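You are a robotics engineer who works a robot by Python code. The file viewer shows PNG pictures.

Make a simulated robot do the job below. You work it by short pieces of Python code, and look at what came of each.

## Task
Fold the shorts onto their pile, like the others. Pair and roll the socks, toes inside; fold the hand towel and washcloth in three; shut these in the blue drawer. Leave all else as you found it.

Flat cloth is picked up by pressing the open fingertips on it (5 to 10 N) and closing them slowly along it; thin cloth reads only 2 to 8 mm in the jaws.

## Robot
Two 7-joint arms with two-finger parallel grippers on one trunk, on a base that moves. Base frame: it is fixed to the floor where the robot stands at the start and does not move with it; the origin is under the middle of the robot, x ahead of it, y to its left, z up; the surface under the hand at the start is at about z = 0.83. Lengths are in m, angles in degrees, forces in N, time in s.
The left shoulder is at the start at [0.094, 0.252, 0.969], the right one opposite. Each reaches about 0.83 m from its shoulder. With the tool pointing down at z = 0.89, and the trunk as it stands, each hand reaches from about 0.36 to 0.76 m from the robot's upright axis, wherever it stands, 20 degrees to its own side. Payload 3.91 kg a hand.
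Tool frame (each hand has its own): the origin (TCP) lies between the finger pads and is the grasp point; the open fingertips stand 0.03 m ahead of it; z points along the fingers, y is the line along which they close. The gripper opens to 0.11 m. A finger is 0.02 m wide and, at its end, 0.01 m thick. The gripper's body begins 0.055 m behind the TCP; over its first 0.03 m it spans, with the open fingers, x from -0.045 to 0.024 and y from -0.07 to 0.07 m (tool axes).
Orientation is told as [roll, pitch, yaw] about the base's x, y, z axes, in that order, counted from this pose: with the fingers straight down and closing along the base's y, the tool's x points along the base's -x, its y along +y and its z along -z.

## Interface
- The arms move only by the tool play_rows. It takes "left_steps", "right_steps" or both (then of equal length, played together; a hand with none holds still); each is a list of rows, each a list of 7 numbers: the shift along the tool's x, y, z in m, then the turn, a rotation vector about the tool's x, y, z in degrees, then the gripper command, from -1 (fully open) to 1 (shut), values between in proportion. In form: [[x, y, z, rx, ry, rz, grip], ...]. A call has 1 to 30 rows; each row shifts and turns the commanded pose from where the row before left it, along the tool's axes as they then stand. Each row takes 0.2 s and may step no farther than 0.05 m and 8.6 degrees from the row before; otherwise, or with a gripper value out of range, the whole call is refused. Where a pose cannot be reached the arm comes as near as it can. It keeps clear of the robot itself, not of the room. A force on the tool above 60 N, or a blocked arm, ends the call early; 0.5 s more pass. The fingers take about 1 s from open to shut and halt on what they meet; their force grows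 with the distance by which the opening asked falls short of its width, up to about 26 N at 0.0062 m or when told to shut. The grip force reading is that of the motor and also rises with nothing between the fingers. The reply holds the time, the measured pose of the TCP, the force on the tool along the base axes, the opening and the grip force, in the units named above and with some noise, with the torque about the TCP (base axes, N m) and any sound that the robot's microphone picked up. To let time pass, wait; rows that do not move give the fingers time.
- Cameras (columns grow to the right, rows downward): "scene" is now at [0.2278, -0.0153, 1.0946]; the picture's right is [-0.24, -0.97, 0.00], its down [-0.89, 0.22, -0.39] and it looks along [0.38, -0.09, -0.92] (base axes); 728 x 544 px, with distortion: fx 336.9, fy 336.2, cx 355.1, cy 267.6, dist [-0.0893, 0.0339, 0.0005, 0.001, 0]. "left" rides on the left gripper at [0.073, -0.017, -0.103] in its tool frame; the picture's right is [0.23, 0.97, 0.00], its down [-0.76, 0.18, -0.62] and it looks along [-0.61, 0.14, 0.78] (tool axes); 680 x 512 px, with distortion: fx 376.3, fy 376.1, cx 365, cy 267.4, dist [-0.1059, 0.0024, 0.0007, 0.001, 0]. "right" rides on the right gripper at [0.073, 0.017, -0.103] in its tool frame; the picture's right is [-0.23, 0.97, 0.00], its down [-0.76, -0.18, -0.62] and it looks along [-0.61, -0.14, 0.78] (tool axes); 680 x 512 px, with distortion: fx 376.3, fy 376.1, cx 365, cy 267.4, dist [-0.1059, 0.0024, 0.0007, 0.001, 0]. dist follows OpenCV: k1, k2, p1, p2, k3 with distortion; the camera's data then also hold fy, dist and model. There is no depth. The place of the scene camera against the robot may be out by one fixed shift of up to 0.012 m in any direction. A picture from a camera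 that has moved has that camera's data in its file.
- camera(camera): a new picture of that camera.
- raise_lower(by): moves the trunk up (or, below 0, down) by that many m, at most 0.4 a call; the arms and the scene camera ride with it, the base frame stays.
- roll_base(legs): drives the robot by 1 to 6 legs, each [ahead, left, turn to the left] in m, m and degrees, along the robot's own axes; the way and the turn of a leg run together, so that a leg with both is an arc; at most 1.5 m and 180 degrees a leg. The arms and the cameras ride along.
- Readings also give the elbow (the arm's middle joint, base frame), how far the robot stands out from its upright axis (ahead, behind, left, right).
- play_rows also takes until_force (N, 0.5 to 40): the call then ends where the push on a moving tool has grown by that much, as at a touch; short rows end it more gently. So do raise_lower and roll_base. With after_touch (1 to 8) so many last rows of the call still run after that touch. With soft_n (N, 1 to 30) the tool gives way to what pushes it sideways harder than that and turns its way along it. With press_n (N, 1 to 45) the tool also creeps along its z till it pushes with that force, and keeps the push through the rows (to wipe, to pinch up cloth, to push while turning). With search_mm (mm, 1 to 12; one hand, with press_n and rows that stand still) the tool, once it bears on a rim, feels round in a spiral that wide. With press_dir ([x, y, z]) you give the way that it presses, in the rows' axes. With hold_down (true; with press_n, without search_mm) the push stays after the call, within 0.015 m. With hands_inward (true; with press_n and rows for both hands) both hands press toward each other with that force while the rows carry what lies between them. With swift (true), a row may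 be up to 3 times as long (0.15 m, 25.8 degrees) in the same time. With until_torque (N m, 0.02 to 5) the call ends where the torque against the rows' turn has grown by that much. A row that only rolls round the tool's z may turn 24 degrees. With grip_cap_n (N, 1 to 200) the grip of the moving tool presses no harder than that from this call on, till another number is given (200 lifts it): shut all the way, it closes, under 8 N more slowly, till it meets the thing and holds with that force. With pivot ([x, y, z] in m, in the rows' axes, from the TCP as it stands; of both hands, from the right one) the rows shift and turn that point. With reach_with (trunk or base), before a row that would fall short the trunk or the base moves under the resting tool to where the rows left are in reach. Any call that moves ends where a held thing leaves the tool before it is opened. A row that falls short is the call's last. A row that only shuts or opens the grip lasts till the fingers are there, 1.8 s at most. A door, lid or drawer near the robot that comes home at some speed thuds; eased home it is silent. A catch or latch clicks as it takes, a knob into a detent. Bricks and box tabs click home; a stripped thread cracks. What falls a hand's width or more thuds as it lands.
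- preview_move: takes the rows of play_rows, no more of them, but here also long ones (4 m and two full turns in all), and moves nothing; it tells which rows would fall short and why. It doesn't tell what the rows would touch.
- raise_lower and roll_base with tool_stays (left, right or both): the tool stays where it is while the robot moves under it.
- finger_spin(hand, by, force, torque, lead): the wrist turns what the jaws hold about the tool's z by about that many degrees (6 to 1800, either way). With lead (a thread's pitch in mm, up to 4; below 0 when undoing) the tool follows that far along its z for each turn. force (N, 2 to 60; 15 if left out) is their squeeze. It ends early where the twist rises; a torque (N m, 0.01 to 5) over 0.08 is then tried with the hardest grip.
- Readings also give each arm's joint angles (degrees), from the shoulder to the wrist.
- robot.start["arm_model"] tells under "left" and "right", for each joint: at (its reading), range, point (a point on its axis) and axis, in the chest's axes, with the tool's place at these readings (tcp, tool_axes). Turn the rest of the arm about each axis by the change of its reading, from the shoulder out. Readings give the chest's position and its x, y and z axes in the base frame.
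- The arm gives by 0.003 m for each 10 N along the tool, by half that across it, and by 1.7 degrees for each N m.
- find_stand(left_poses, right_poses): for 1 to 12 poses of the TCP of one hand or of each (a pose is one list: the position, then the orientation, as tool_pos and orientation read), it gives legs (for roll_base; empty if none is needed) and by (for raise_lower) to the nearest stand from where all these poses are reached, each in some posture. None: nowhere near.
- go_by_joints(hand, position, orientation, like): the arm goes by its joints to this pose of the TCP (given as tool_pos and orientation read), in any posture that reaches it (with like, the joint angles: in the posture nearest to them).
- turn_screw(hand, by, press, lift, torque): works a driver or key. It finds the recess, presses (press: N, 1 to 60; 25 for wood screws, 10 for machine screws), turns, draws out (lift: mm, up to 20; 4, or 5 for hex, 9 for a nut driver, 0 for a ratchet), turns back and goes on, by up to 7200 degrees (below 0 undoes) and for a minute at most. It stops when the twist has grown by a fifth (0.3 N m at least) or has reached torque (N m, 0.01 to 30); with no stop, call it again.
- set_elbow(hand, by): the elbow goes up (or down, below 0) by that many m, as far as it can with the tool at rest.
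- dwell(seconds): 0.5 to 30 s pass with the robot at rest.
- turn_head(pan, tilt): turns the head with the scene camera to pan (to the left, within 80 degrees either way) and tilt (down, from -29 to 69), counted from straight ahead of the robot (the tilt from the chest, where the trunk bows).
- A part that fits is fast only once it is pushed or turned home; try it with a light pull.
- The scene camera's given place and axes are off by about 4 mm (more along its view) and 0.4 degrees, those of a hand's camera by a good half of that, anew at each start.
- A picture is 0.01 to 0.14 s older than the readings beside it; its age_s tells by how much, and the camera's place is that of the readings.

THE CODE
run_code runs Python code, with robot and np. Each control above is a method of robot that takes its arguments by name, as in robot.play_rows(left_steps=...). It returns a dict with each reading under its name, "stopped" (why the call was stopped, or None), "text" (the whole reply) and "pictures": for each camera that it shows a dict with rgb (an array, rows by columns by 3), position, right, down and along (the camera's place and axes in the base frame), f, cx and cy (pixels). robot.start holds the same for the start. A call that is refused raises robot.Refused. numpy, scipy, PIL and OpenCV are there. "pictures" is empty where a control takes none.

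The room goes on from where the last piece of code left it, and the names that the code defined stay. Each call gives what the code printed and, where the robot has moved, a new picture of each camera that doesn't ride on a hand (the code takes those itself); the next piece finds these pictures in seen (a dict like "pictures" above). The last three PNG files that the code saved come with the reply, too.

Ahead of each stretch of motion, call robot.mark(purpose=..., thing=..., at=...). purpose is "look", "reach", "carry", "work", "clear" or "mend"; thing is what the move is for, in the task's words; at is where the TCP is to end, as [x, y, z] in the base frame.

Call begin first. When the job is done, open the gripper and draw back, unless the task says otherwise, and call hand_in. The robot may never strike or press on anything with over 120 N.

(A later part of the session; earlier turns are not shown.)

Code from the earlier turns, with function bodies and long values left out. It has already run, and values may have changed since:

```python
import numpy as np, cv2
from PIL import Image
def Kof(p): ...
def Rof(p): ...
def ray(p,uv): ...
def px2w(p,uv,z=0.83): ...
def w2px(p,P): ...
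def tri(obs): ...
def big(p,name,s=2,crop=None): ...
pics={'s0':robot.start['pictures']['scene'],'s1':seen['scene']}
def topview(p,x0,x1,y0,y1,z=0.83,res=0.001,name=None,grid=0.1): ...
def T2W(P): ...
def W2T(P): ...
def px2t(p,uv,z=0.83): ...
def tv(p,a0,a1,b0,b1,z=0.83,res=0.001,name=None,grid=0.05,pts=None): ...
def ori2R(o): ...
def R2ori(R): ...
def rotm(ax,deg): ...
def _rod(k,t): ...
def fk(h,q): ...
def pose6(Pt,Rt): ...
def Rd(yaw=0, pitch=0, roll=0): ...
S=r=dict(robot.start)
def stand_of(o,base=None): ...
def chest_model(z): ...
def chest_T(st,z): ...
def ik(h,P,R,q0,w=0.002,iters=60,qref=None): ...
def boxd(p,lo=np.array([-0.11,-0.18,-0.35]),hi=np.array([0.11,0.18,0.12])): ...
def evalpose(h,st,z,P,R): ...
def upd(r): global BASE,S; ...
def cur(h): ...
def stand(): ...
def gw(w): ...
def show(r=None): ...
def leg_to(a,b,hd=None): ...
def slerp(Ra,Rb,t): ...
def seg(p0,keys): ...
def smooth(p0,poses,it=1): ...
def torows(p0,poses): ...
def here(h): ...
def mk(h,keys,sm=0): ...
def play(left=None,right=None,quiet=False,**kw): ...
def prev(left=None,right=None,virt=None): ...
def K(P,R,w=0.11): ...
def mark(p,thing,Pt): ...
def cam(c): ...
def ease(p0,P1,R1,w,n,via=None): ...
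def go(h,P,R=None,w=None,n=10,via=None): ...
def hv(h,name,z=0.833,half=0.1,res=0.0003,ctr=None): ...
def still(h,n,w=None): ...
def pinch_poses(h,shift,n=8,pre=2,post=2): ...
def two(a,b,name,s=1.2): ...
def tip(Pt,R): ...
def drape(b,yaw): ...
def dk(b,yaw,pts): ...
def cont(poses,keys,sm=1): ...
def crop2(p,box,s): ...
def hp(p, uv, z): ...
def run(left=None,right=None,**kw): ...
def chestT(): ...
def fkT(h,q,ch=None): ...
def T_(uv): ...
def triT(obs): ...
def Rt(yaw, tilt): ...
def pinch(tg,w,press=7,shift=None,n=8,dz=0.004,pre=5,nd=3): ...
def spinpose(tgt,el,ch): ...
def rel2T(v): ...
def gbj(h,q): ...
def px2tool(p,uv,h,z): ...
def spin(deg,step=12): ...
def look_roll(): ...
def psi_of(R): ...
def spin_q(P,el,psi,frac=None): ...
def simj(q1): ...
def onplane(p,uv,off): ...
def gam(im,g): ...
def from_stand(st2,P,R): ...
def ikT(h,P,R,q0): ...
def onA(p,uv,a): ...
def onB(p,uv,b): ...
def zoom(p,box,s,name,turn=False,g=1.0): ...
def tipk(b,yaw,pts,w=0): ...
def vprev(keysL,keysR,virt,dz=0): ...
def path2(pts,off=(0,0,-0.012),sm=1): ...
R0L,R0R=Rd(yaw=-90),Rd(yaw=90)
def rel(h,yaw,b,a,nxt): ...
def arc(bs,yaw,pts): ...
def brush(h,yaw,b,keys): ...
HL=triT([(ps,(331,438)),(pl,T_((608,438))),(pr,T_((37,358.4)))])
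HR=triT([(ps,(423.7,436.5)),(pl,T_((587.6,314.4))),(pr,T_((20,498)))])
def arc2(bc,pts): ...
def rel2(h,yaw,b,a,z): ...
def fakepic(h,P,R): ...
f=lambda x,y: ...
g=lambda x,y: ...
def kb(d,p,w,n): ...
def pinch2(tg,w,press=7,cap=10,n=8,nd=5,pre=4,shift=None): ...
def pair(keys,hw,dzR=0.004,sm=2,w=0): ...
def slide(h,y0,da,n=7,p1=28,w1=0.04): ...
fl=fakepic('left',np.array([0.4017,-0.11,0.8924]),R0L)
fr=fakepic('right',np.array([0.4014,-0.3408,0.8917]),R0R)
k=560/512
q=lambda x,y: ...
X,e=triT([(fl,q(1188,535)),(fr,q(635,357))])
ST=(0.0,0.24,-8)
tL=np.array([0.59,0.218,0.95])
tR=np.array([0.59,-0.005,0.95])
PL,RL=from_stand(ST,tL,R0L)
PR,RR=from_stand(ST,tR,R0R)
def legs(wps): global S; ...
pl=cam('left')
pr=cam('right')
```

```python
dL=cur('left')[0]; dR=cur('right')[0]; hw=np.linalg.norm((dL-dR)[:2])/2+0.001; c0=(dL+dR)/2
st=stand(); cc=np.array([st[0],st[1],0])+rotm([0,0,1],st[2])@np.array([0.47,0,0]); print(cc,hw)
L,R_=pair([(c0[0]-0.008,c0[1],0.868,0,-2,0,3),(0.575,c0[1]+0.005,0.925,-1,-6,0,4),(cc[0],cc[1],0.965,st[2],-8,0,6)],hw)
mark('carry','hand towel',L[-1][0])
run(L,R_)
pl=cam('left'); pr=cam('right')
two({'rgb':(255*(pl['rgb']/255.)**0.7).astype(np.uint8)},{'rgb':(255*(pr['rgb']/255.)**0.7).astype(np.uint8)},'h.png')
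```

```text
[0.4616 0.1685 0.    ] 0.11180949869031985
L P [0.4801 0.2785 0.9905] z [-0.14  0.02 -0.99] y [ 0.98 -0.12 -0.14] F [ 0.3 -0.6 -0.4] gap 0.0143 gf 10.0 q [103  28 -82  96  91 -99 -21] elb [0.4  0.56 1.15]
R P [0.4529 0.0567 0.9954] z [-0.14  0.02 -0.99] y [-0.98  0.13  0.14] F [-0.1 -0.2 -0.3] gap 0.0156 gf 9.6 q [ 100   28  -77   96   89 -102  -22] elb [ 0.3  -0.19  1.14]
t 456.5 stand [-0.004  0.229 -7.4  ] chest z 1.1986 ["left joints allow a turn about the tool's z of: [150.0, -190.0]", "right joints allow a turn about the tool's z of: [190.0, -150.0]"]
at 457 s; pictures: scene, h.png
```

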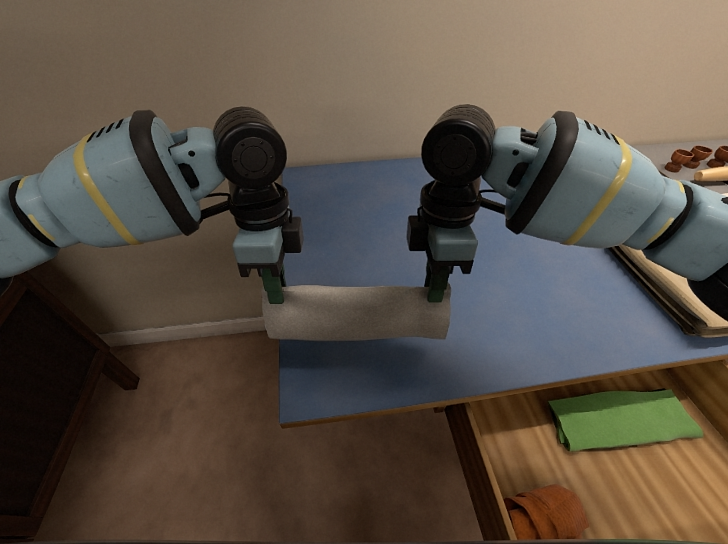

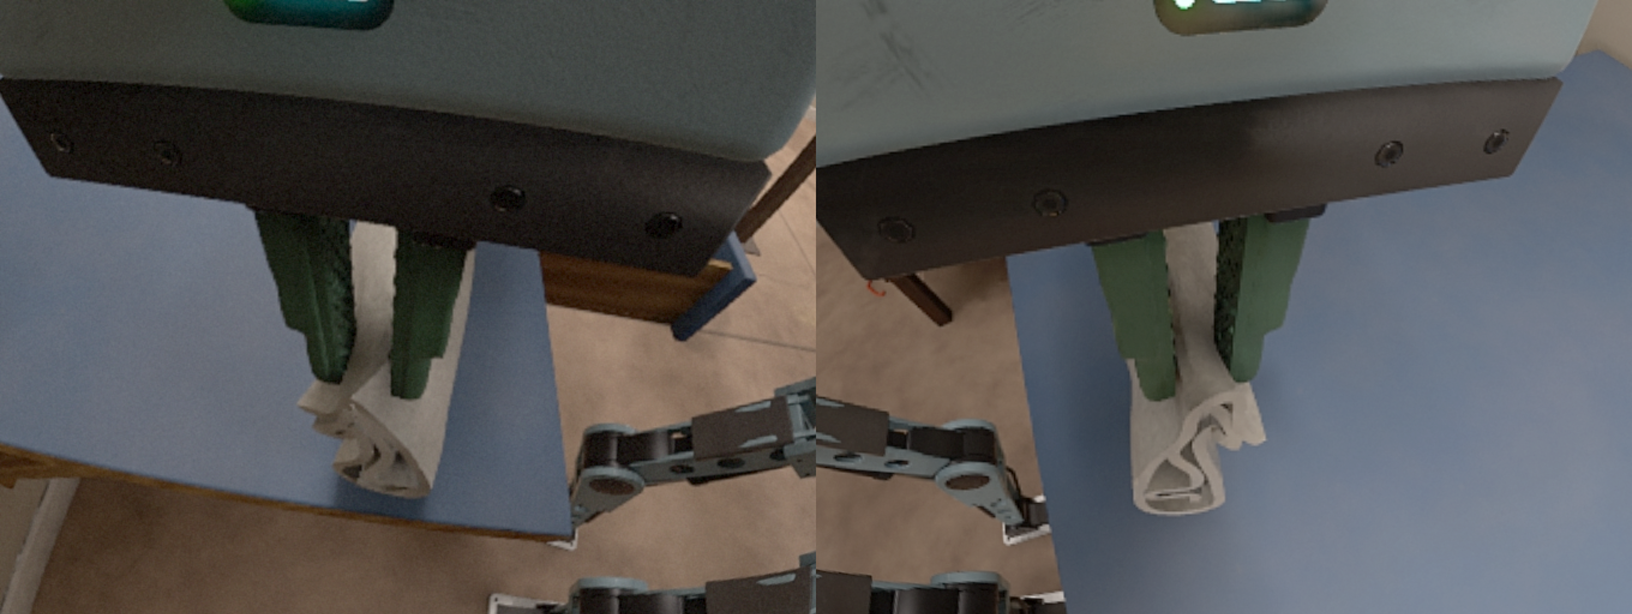

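```python
mark('carry','hand towel',[0.225,-0.215,0.99])
upd(robot.roll_base(legs=legs([(-0.125,0.15,-3),(-0.245,-0.325,0)]))); show()
pl=cam('left'); pr=cam('right'); ps=cam('scene')
two({'rgb':(255*(pl['rgb']/255.)**0.7).astype(np.uint8)},{'rgb':(255*(pr['rgb']/255.)**0.7).astype(np.uint8)},'h.png')
print(np.round(onB(pl,[T_((335,412)),T_((280,392))],cur('left')[0][1]+0.025),3), np.round(onB(pr,[T_((270,420)),T_((338,420))],cur('right')[0][1]-0.025),3))
```

```text
L P [ 0.2341 -0.2043  0.9902] z [-0.14  0.   -0.99] y [ 0.99  0.01 -0.14] F [ 0.3 -0.9 -0.3] gap 0.0139 gf 12.0 q [103  28 -82  96  91 -98 -22] elb [0.11 0.07 1.15]
R P [ 0.238  -0.4276  0.9962] z [-0.14  0.   -0.99] y [-0.99 -0.    0.14] F [-0.2 -0.   0.3] gap 0.015 gf 11.7 q [ 100   28  -77   96   89 -102  -22] elb [ 0.12 -0.69  1.14]
t 463.1 stand [-0.239 -0.314  0.4  ] chest z 1.1988 []
[[ 0.206 -0.179  0.901]
 [ 0.235 -0.179  0.909]] [[ 0.199 -0.453  0.915]
 [ 0.229 -0.453  0.877]]
at 464 s; pictures: scene, h.png
```

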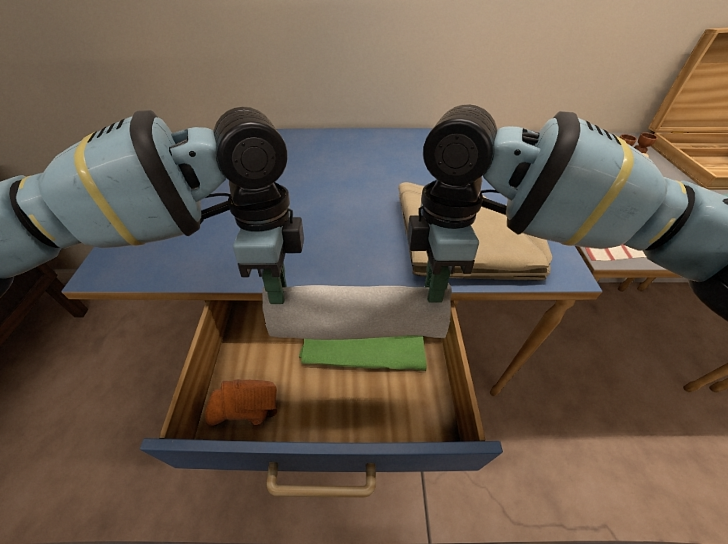

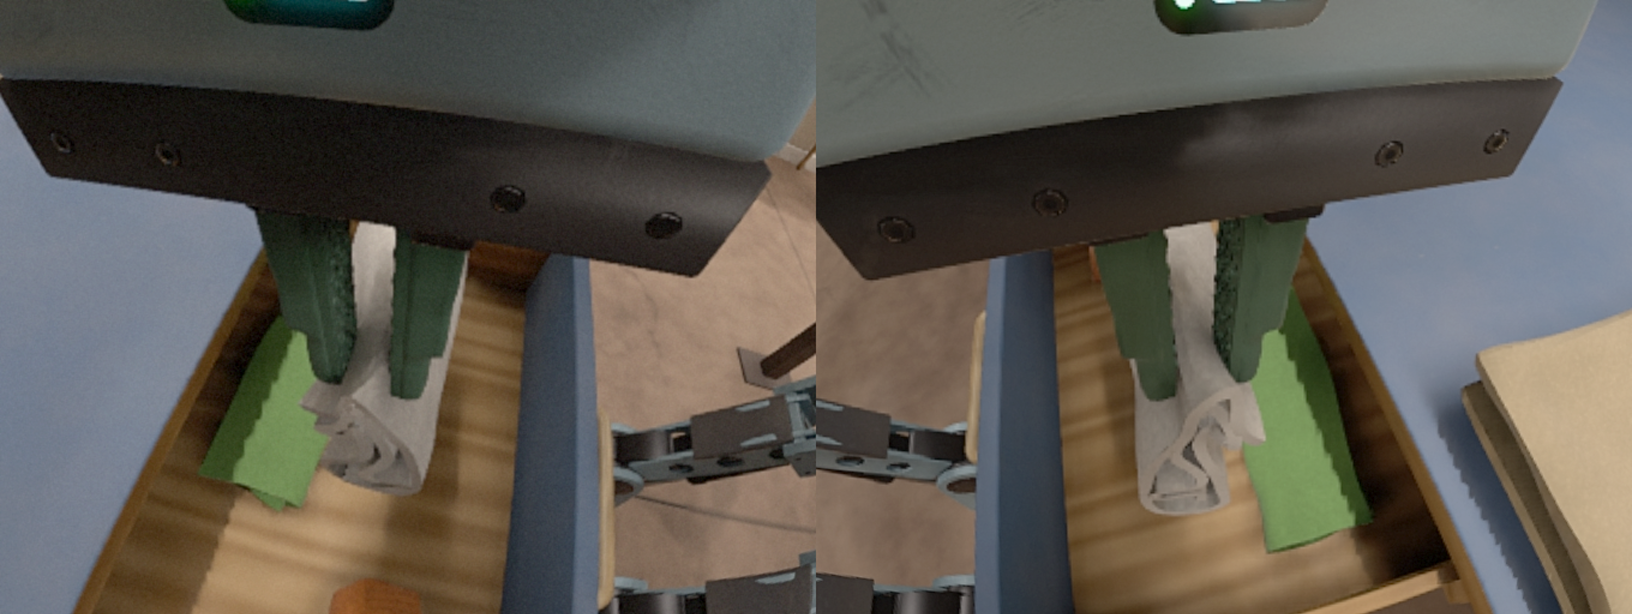

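```python
bt=-0.325
L,R_=pair([(0.15,bt,0.87,0,-6,0,5),(0.122,bt,0.772,0,-6,0,5),(0.150,bt,0.748,0,-6,0,2),(0.180,bt,0.720,0,-4,0,3),(0.193,bt,0.698,0,0,0,3)],hw,sm=1)
mark('carry','hand towel',L[-1][0])
run(L,R_)
pl=cam('left'); pr=cam('right')
two({'rgb':(255*(pl['rgb']/255.)**0.7).astype(np.uint8)},{'rgb':(255*(pr['rgb']/255.)**0.7).astype(np.uint8)},'h.png')
```

```text
L P [ 0.193  -0.2118  0.7285] z [-0. -0. -1.] y [ 1.  0. -0.] F [-0.  -1.5  0.2] gap 0.0136 gf 10.9 q [ 80  25 -97  90  61 -72 -19] elb [0.08 0.05 1.03]
R P [ 0.1929 -0.4359  0.7321] z [-0.01  0.   -1.  ] y [-1.   -0.    0.01] F [-0.4  0.1  0.6] gap 0.0146 gf 11.7 q [ 76  29 -91  93  59 -75 -21] elb [ 0.07 -0.7   1.02]
t 468.3 stand [-0.239 -0.313  0.4  ] chest z 1.1983 ["left joints allow a turn about the tool's z of: [160.0, -240.0]", "right joints allow a turn about the tool's z of: [250.0, -160.0]"]
at 468 s; pictures: scene, h.png
```

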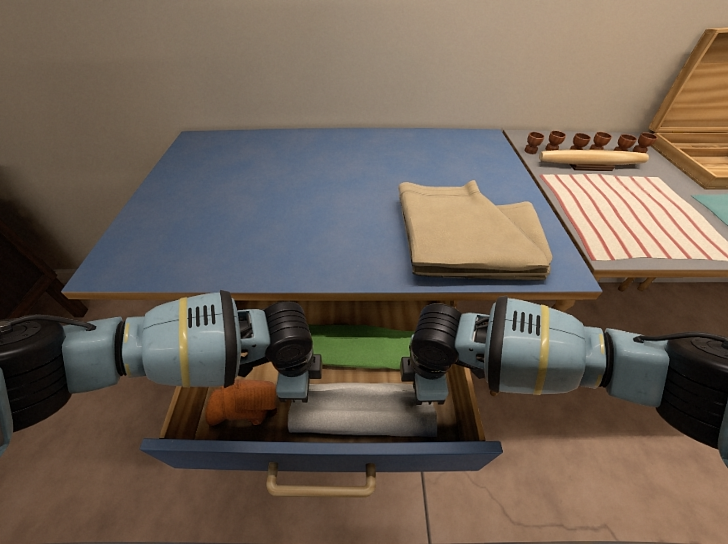

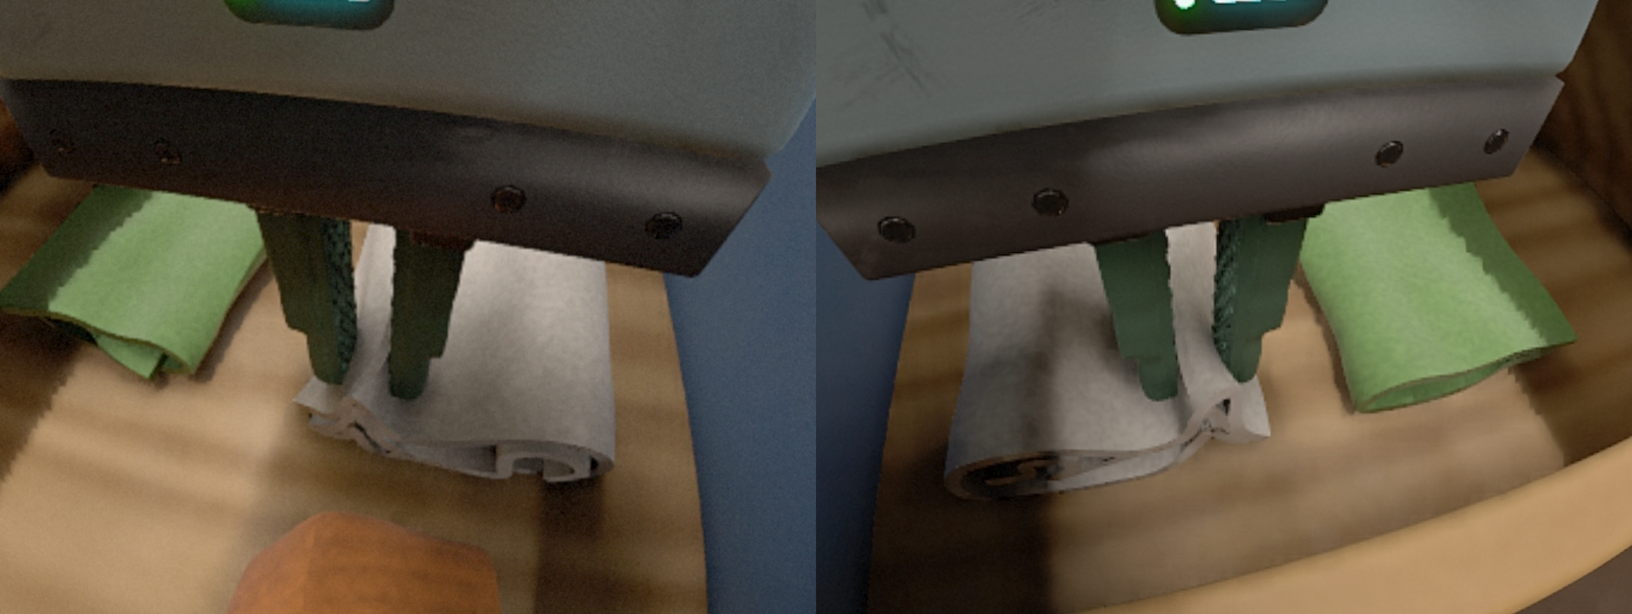

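```python
mark('work','hand towel',cur('left')[0]-[0,0,0.004])
kw={}
for h in ('left','right'):
    P,R=cur(h); kw[h]=mk(h,[(P+[0,0,-0.004],None,None,2),(P+[0,0,-0.0045],None,0.018,1),(P+[-0.002,0,-0.0045],None,0.056,5)])
r=play(kw['left'],kw['right'],press_n=3)
kw={}
for h in ('left','right'):
    P,R=cur(h); kw[h]=go(h,P+[0,0,0.09],None,0.056,5)
mark('clear','hand towel',kw['left'][-1][0])
run(kw['left'],kw['right'],grip_cap_n=200)
pl=cam('left'); pr=cam('right')
two({'rgb':(255*(pl['rgb']/255.)**0.7).astype(np.uint8)},{'rgb':(255*(pr['rgb']/255.)**0.7).astype(np.uint8)},'h.png')
ps=cam('scene'); tv(ps,0.05,0.42,-0.53,0.0,z=0.695,res=0.0005,name='a.png',grid=0.02);
```

```text
L P [ 0.1916 -0.2122  0.7217] z [-0. -0. -1.] y [ 1.  0. -0.] F [ 0.6 -0.3  1.1] gap 0.0558 gf 0.0 q [ 80  25 -97  89  61 -71 -19] elb [0.08 0.05 1.02]
R P [ 0.1916 -0.4356  0.726 ] z [-0.  0. -1.] y [-1.  0.  0.] F [ 0.5 -0.9  1.8] gap 0.0558 gf 0.0 q [ 76  28 -91  92  58 -74 -21] elb [ 0.06 -0.7   1.02]
t 475.0 stand [-0.239 -0.313  0.4  ] chest z 1.1982 ["left joints allow a turn about the tool's z of: [160.0, -240.0]", "right joints allow a turn about the tool's z of: [250.0, -160.0]"]
L P [ 0.191  -0.2125  0.8112] z [-0. -0. -1.] y [ 1.  0. -0.] F [ 0.1 -0.3  0. ] gap 0.0558 gf 0.1 q [ 86  29 -92 101  66 -81 -15] elb [0.08 0.07 1.06]
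R P [ 0.191  -0.4362  0.8152] z [ 0. -0. -1.] y [-1. -0. -0.] F [ 0.3 -0.9  0.3] gap 0.0558 gf 0.0 q [ 82  32 -87 104  63 -84 -17] elb [ 0.08 -0.72  1.05]
t 476.7 stand [-0.239 -0.313  0.4  ] chest z 1.1982 ["left joints allow a turn about the tool's z of: [160.0, -220.0]", "right joints allow a turn about the tool's z of: [220.0, -160.0]"]
at 477 s; pictures: scene, h.png, a.png
```

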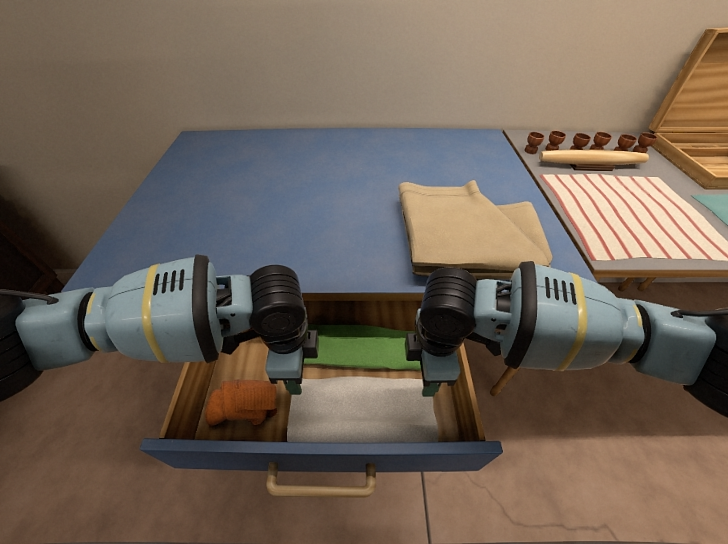

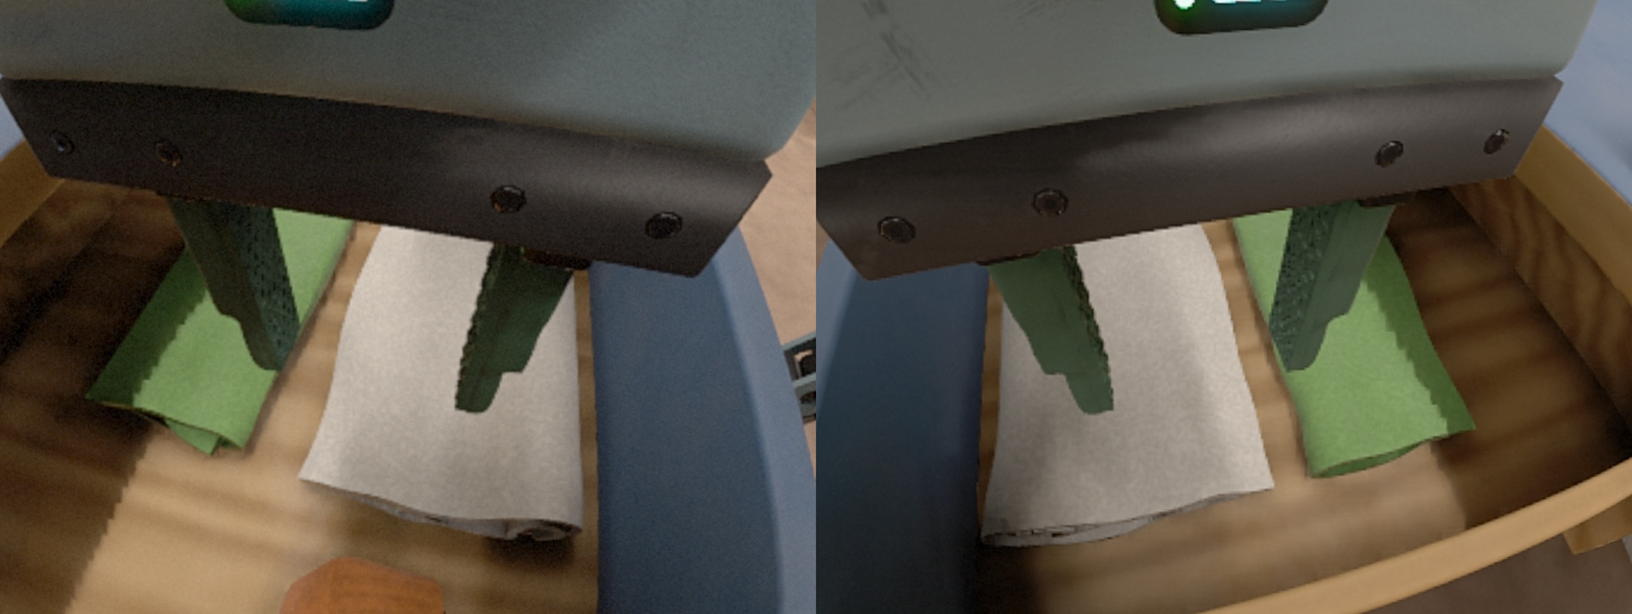

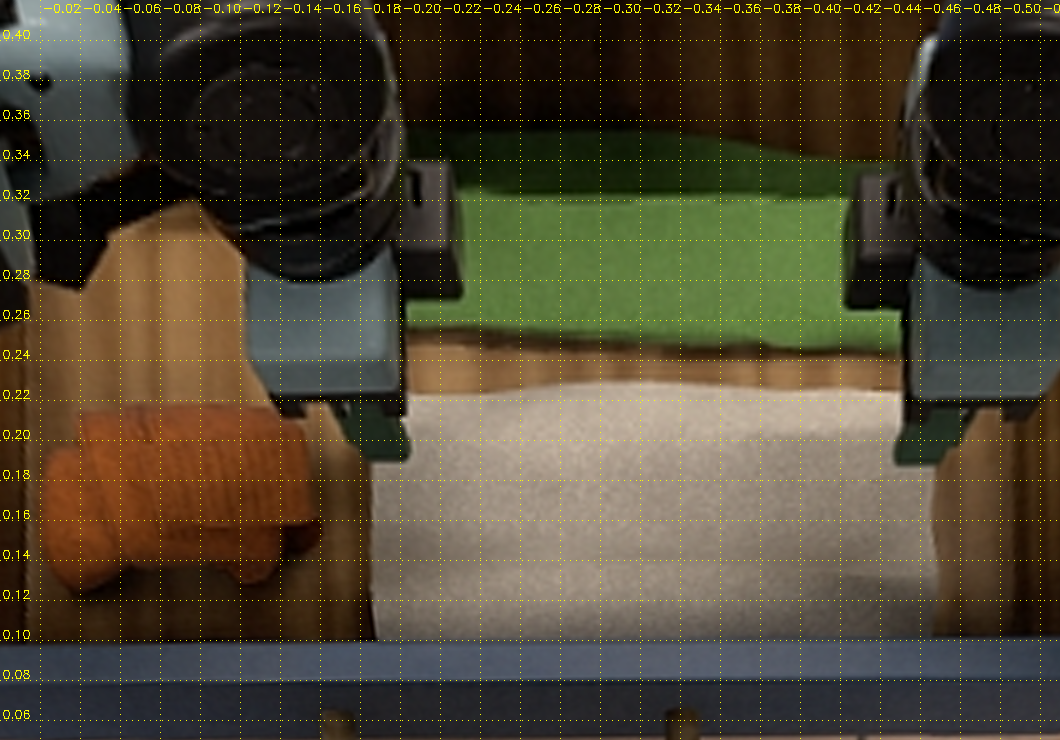

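```python
pics['s19']=ps
RDl=Rd(yaw=-90,pitch=40)
HBo=np.array([0.016,-0.260,0.741])
Ppre=HBo-RDl[:,2]*0.055
L=go('left',Ppre,RDl,0.036,12,via=[[0.16,-0.215,0.93],[0.0,-0.25,0.90]])
R_=go('right',[0.20,-0.56,0.95],Rd(yaw=90,pitch=15),0.09,12,via=[[0.19,-0.45,0.93]])
Lf=L+[(HBo-RDl[:,2]*0.01,RDl,L[-1][2])]+[(HBo-RDl[:,2]*0.01+[x,0,0],RDl,L[-1][2]) for x in np.linspace(0.04,0.30,7)]
t=prev(Lf,R_+[R_[-1]]*8); print(t)
print(np.round([l[0]+0.03*l[1][:,2] for l in L],3))
if t.startswith('every'):
    mark('reach','blue drawer',HBo-RDl[:,2]*0.01)
    run(L,R_)
    pl=cam('left'); ps=cam('scene')
    im=pl['rgb'].copy()
    for uv in w2px(pl,T2W(np.array([HBo+[0,d,0] for d in (-0.06,-0.03,0,0.03,0.06)]))): cv2.circle(im,(int(uv[0]),int(uv[1])),3,(255,0,0),1)
    zoom({'rgb':im},(0,0,680,512),1.6,'b.png',turn=True,g=0.7)
    zoom(ps,(170,290,500,460),4,'a.png',g=0.7)
```

```text
every row is in reach
[[ 0.187 -0.213  0.796]
 [ 0.179 -0.214  0.815]
 [ 0.165 -0.217  0.834]
 [ 0.143 -0.222  0.85 ]
 [ 0.117 -0.228  0.858]
 [ 0.088 -0.234  0.857]
 [ 0.061 -0.241  0.848]
 [ 0.038 -0.247  0.833]
 [ 0.02  -0.252  0.814]
 [ 0.009 -0.256  0.793]
 [ 0.003 -0.259  0.775]
 [-0.    -0.26   0.76 ]]
L P [-0.0197 -0.2597  0.7826] z [ 0.65 -0.   -0.76] y [0.76 0.   0.65] F [-0.6 -0.7  0.1] gap 0.0357 gf 0.0 q [  72   10 -128  129    3 -113   38] elb [ 0.06 -0.03  0.97]
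R P [ 0.201  -0.5608  0.9505] z [ 0.26  0.   -0.97] y [-0.97 -0.   -0.26] F [ 0.3 -0.5 -0.2] gap 0.0898 gf 0.1 q [ 91  58 -79 126  65 -86 -23] elb [ 0.01 -0.83  1.13]
t 479.4 stand [-0.239 -0.313  0.4  ] chest z 1.1987 ["left joints allow a turn about the tool's z of: [240.0, -150.0]", "right joints allow a turn about the tool's z of: [200.0, -150.0]"]
at 479 s; pictures: scene, b.png, a.png
```

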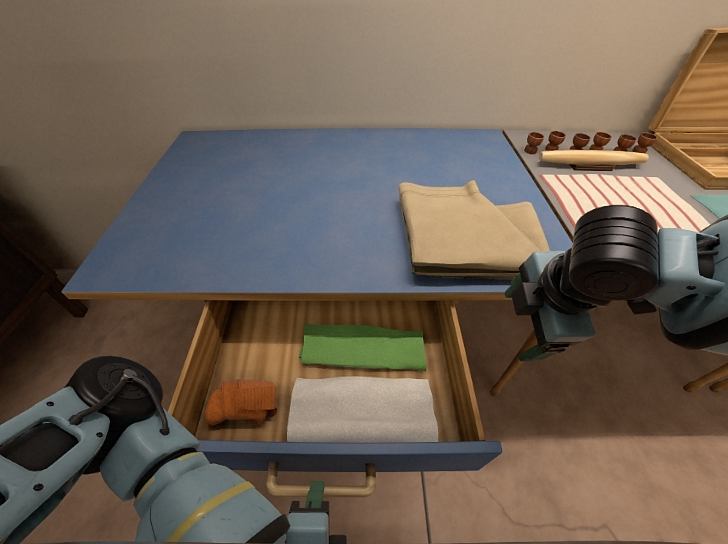

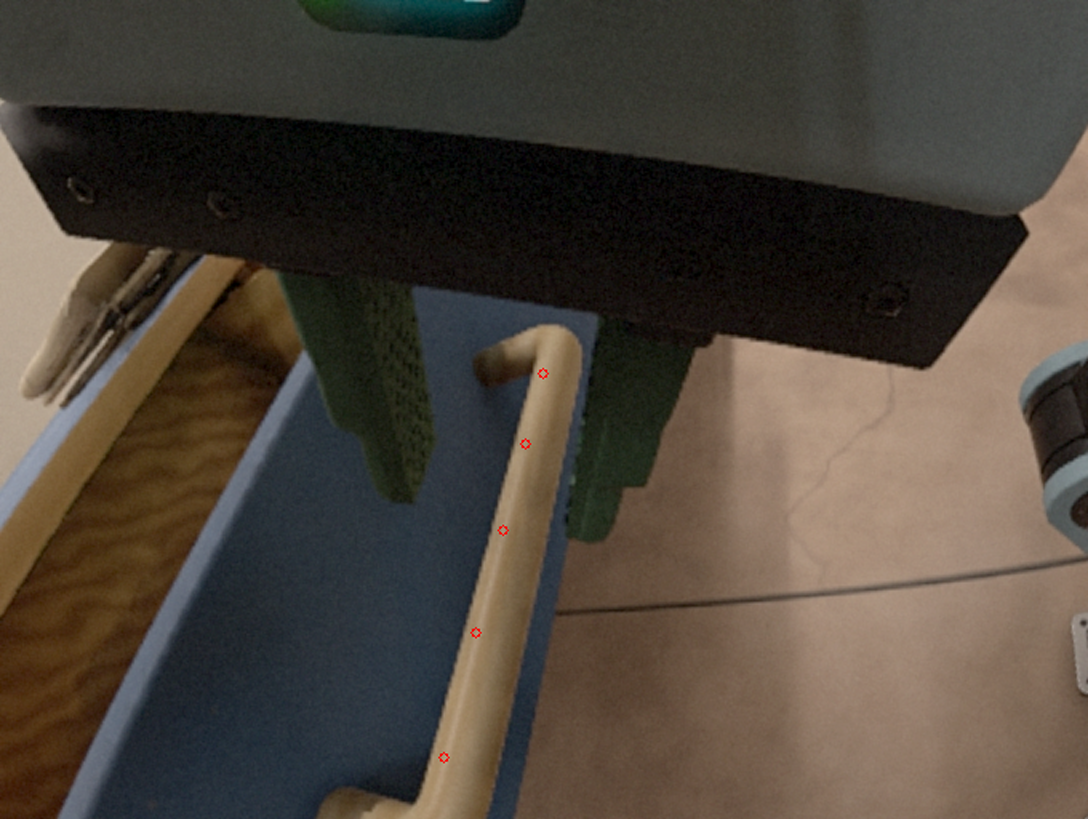

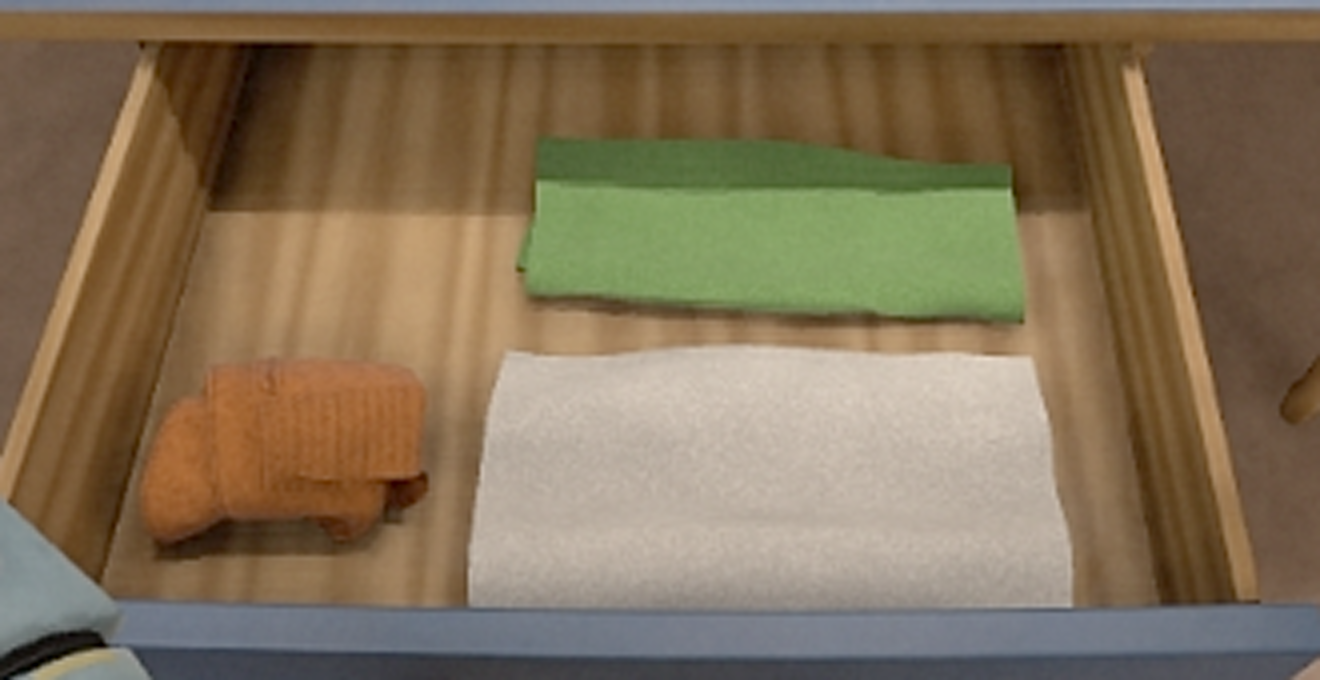

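```python
Bq=HBo-0.004*RDl[:,1]
Pg=Bq-RDl[:,2]*0.009
run(go('left',Pg,RDl,0.036,4),None,quiet=True)
play(mk('left',[(None,None,0.0,1)]),None,grip_cap_n=200)
P,R=cur('left')
Pe=np.array([P[0]+0.268,P[1]+0.003,P[2]-0.001])
mark('work','blue drawer',Pe+[0.03,0,0])
r=play(go('left',Pe,None,None,16),None,soft_n=5)
assert not r['stopped']
P,R=cur('left')
r=play(mk('left',[(P+[0.045,0,0],None,None,12)]),None,until_force=9)
pl=cam('left'); zoom(pl,(0,100,680,512),1.6,'b.png',turn=True,g=0.6)
```

```text
L P [ 0.0064 -0.2596  0.7444] z [ 0.63 -0.   -0.77] y [0.77 0.   0.63] F [-3.9 -0.5  0.5] gap 0.0156 gf 25.7 q [  73   12 -128  121    2 -104   37] elb [ 0.06 -0.01  0.97]
R P [ 0.2008 -0.5602  0.9504] z [ 0.26  0.   -0.97] y [-0.97 -0.   -0.26] F [-0.1 -0.9 -0.2] gap 0.0898 gf 0.1 q [ 91  58 -79 126  65 -86 -22] elb [ 0.01 -0.83  1.13]
t 481.6 stand [-0.239 -0.313  0.4  ] chest z 1.1987 ["left joints allow a turn about the tool's z of: [230.0, -190.0]"]
L P [ 0.2652 -0.26    0.7429] z [ 0.6 -0.  -0.8] y [0.8  0.01 0.6 ] F [-16.7  -3.2   0.4] gap 0.0156 gf 25.9 q [  86   16 -112   90   22  -66   13] elb [0.1  0.01 1.04]
R P [ 0.2001 -0.5606  0.9504] z [ 0.26  0.   -0.97] y [-0.97 -0.   -0.26] F [ 0.1 -0.7  0.3] gap 0.0898 gf 0.0 q [ 91  58 -79 126  65 -86 -22] elb [ 0.01 -0.83  1.13]
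t 485.2 stand [-0.239 -0.313  0.4  ] chest z 1.1988 ["left joints allow a turn about the tool's z of: [210.0, -230.0]"]
STOPPED: stopped in row 12 (left hand): the force on the tool changed by as much as was asked; the commanded pose now lies on the row's line, as far along as the tool got
L P [ 0.3019 -0.2599  0.7428] z [ 0.6 -0.  -0.8] y [0.8  0.01 0.6 ] F [-3.8  1.8  4.5] gap 0.0156 gf 26.8 q [  86   15 -110   82   25  -61    8] elb [ 0.1  -0.01  1.05]
R P [ 0.2002 -0.5603  0.9497] z [ 0.26  0.   -0.97] y [-0.97 -0.   -0.26] F [ 0.1 -0.7  0.3] gap 0.0898 gf 0.1 q [ 91  58 -79 126  65 -86 -22] elb [ 0.01 -0.83  1.13]
t 488.1 stand [-0.238 -0.313  0.4  ] chest z 1.199 ["left joints allow a turn about the tool's z of: [210.0, -230.0]", 'heard: thud', "stopped in row 12 (left hand): the force on the tool changed by as much as was asked; the commanded pose now lies on the row's line, as far along as the tool got"]
at 488 s; pictures: scene, b.png
```

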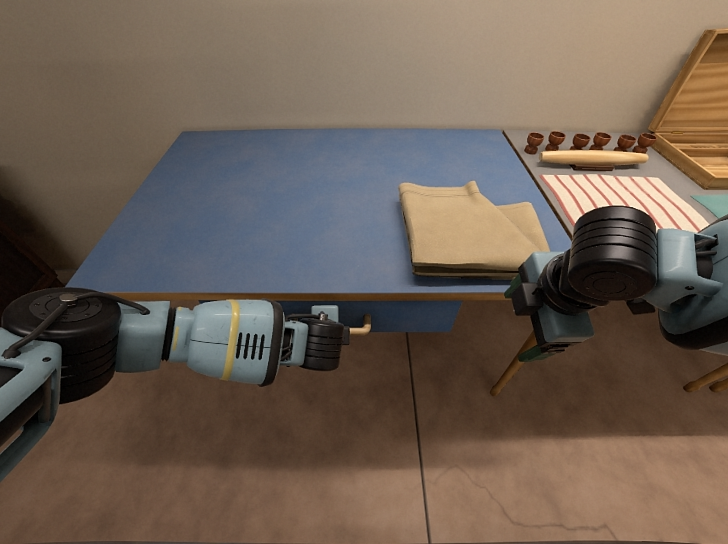

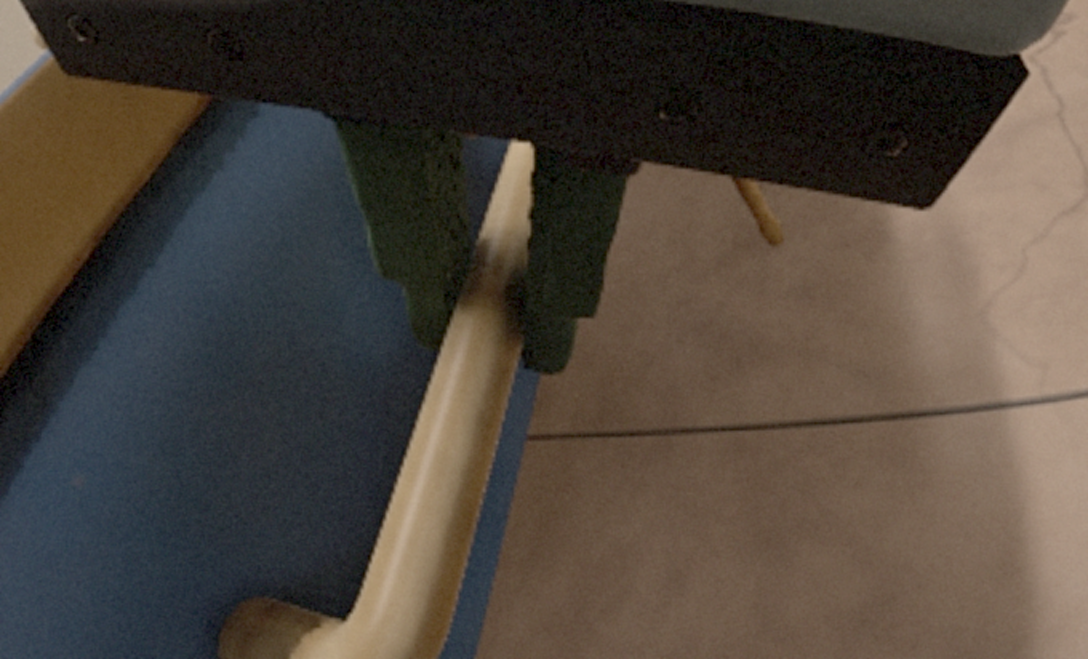

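```python
P,R=cur('left')
play(mk('left',[(None,None,0.04,1)]),None,quiet=True)
Pe=np.array([0.20,-0.06,0.95])
L=mk('left',[(P-R[:,2]*0.045,None,0.04,3)]); L=L+ease(L[-1],Pe,Rd(yaw=-90,pitch=15),0.11,11,via=[[0.21,-0.24,0.87]])
mark('clear','blue drawer',Pe)
run(L,None)
ps=cam('scene'); pl=cam('left'); pr=cam('right')
im=ps['rgb'].copy()
for uv in w2px(ps,T2W(np.array([HL[0],HR[0]]))): cv2.circle(im,(int(round(uv[0])),int(round(uv[1]))),1,(255,0,0),-1)
zoom({'rgb':im},(180,280,480,360),5,'a.png',g=0.7)
zoom(ps,(380,165,580,295),6,'b.png',g=0.9)
two({'rgb':(255*(pl['rgb']/255.)**0.7).astype(np.uint8)},{'rgb':(255*(pr['rgb']/255.)**0.7).astype(np.uint8)},'h.png')
```

```text
L P [ 0.2007 -0.0604  0.9505] z [ 0.26 -0.   -0.97] y [ 0.97 -0.    0.26] F [ 0.1 -0.5  0.2] gap 0.1095 gf 0.1 q [ 110   59 -101  125   69  -75  -21] elb [0.   0.21 1.19]
R P [ 0.2005 -0.5603  0.9501] z [ 0.26  0.   -0.97] y [-0.97 -0.   -0.26] F [ 0.1 -0.8  0.4] gap 0.0898 gf 0.0 q [ 91  58 -79 126  65 -86 -22] elb [ 0.01 -0.83  1.13]
t 492.3 stand [-0.239 -0.313  0.4  ] chest z 1.1992 ["left joints allow a turn about the tool's z of: [150.0, -200.0]"]
at 492 s; pictures: scene, a.png, b.png, h.png
```

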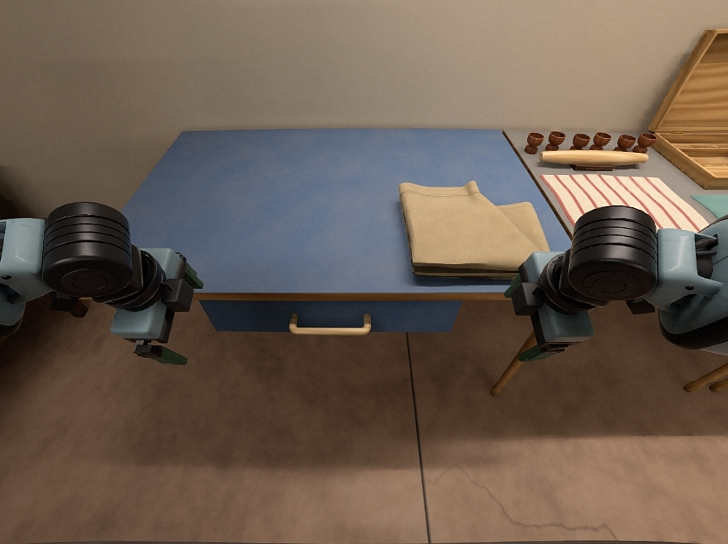

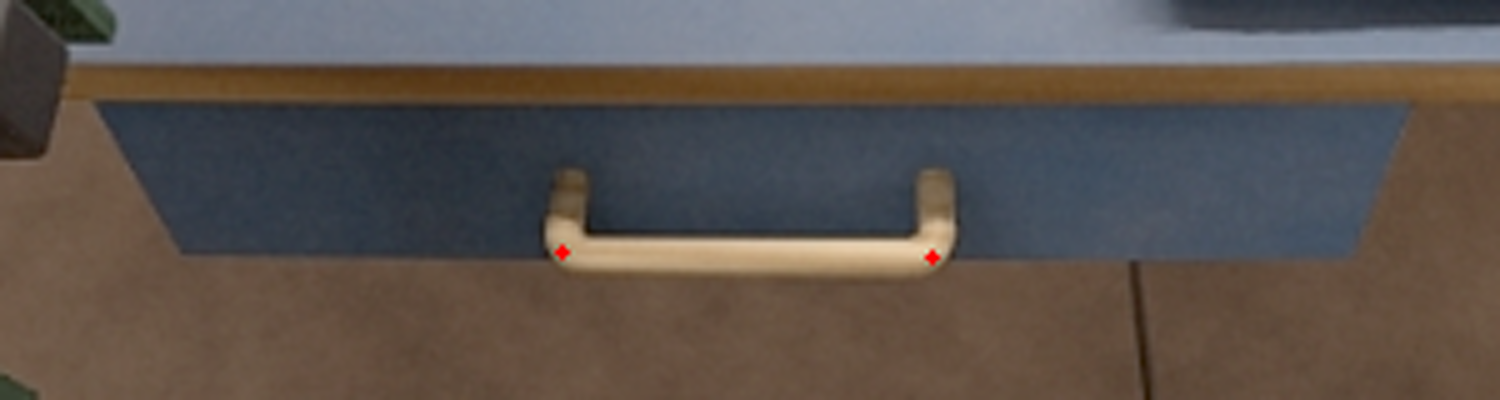

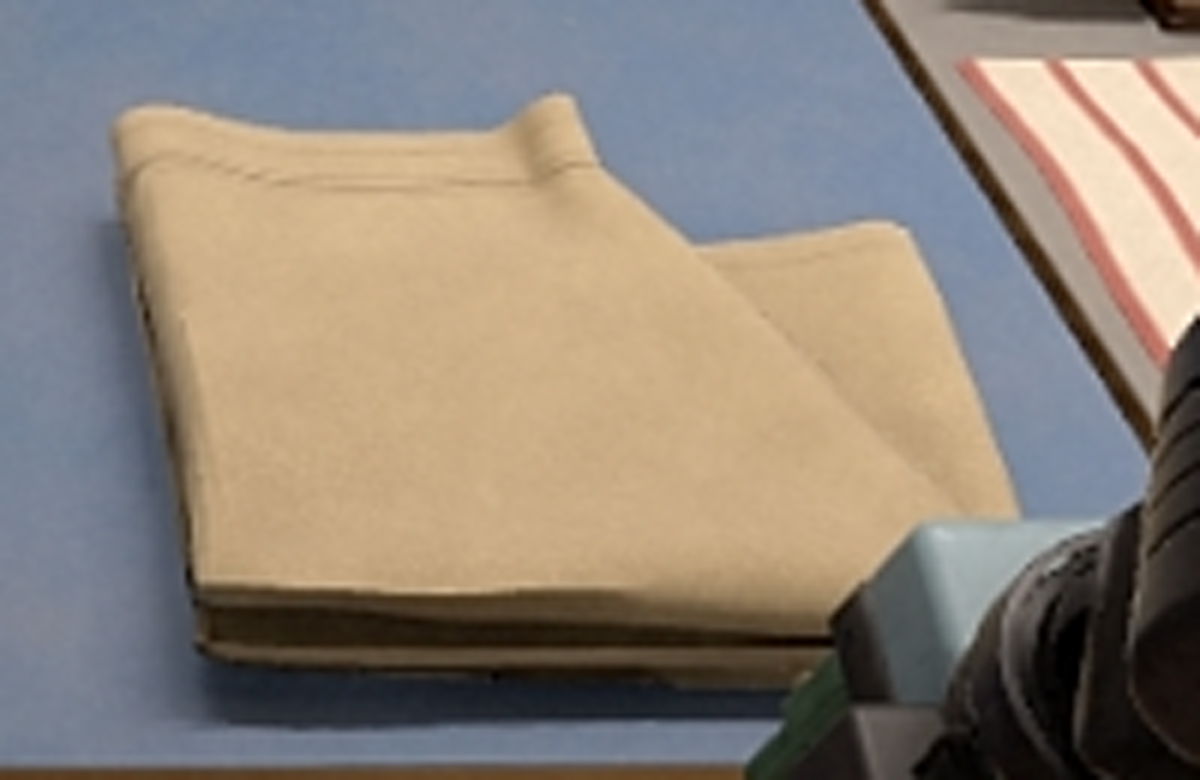

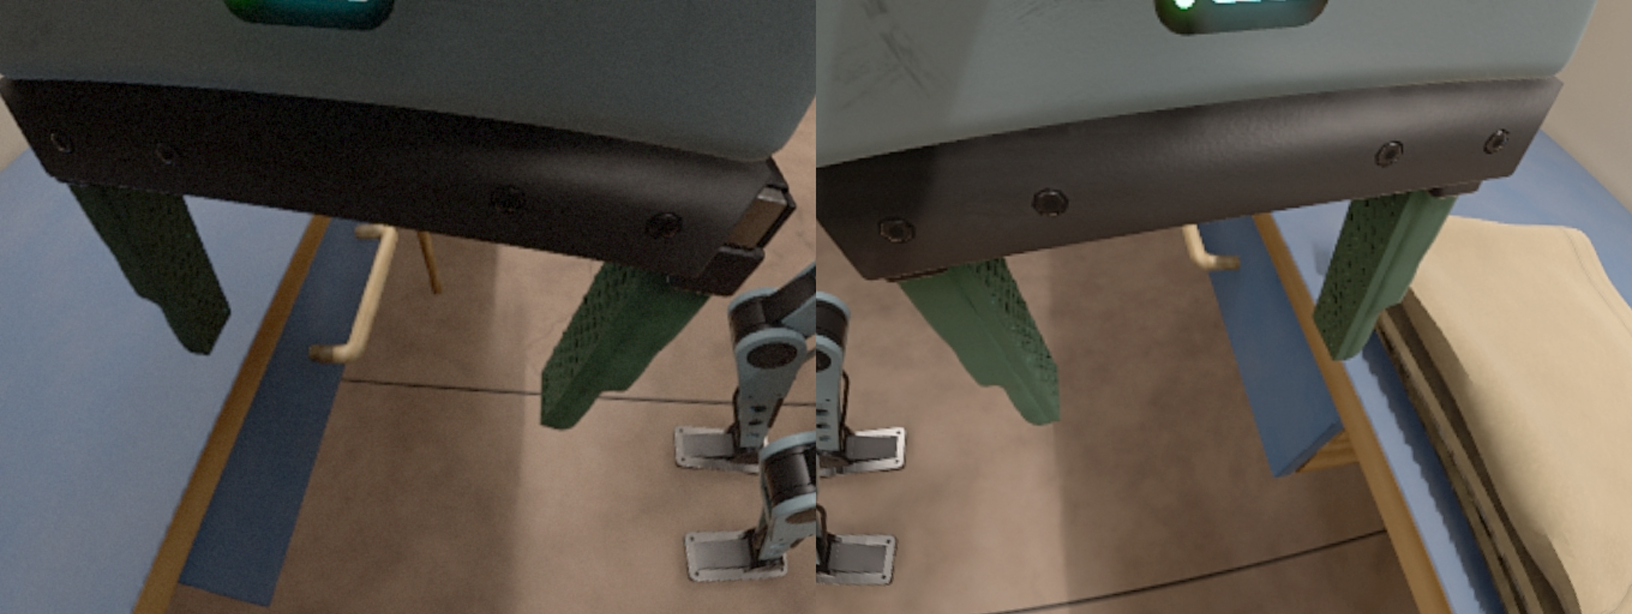

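Request:
hand_in()

```text
Handed in.
```

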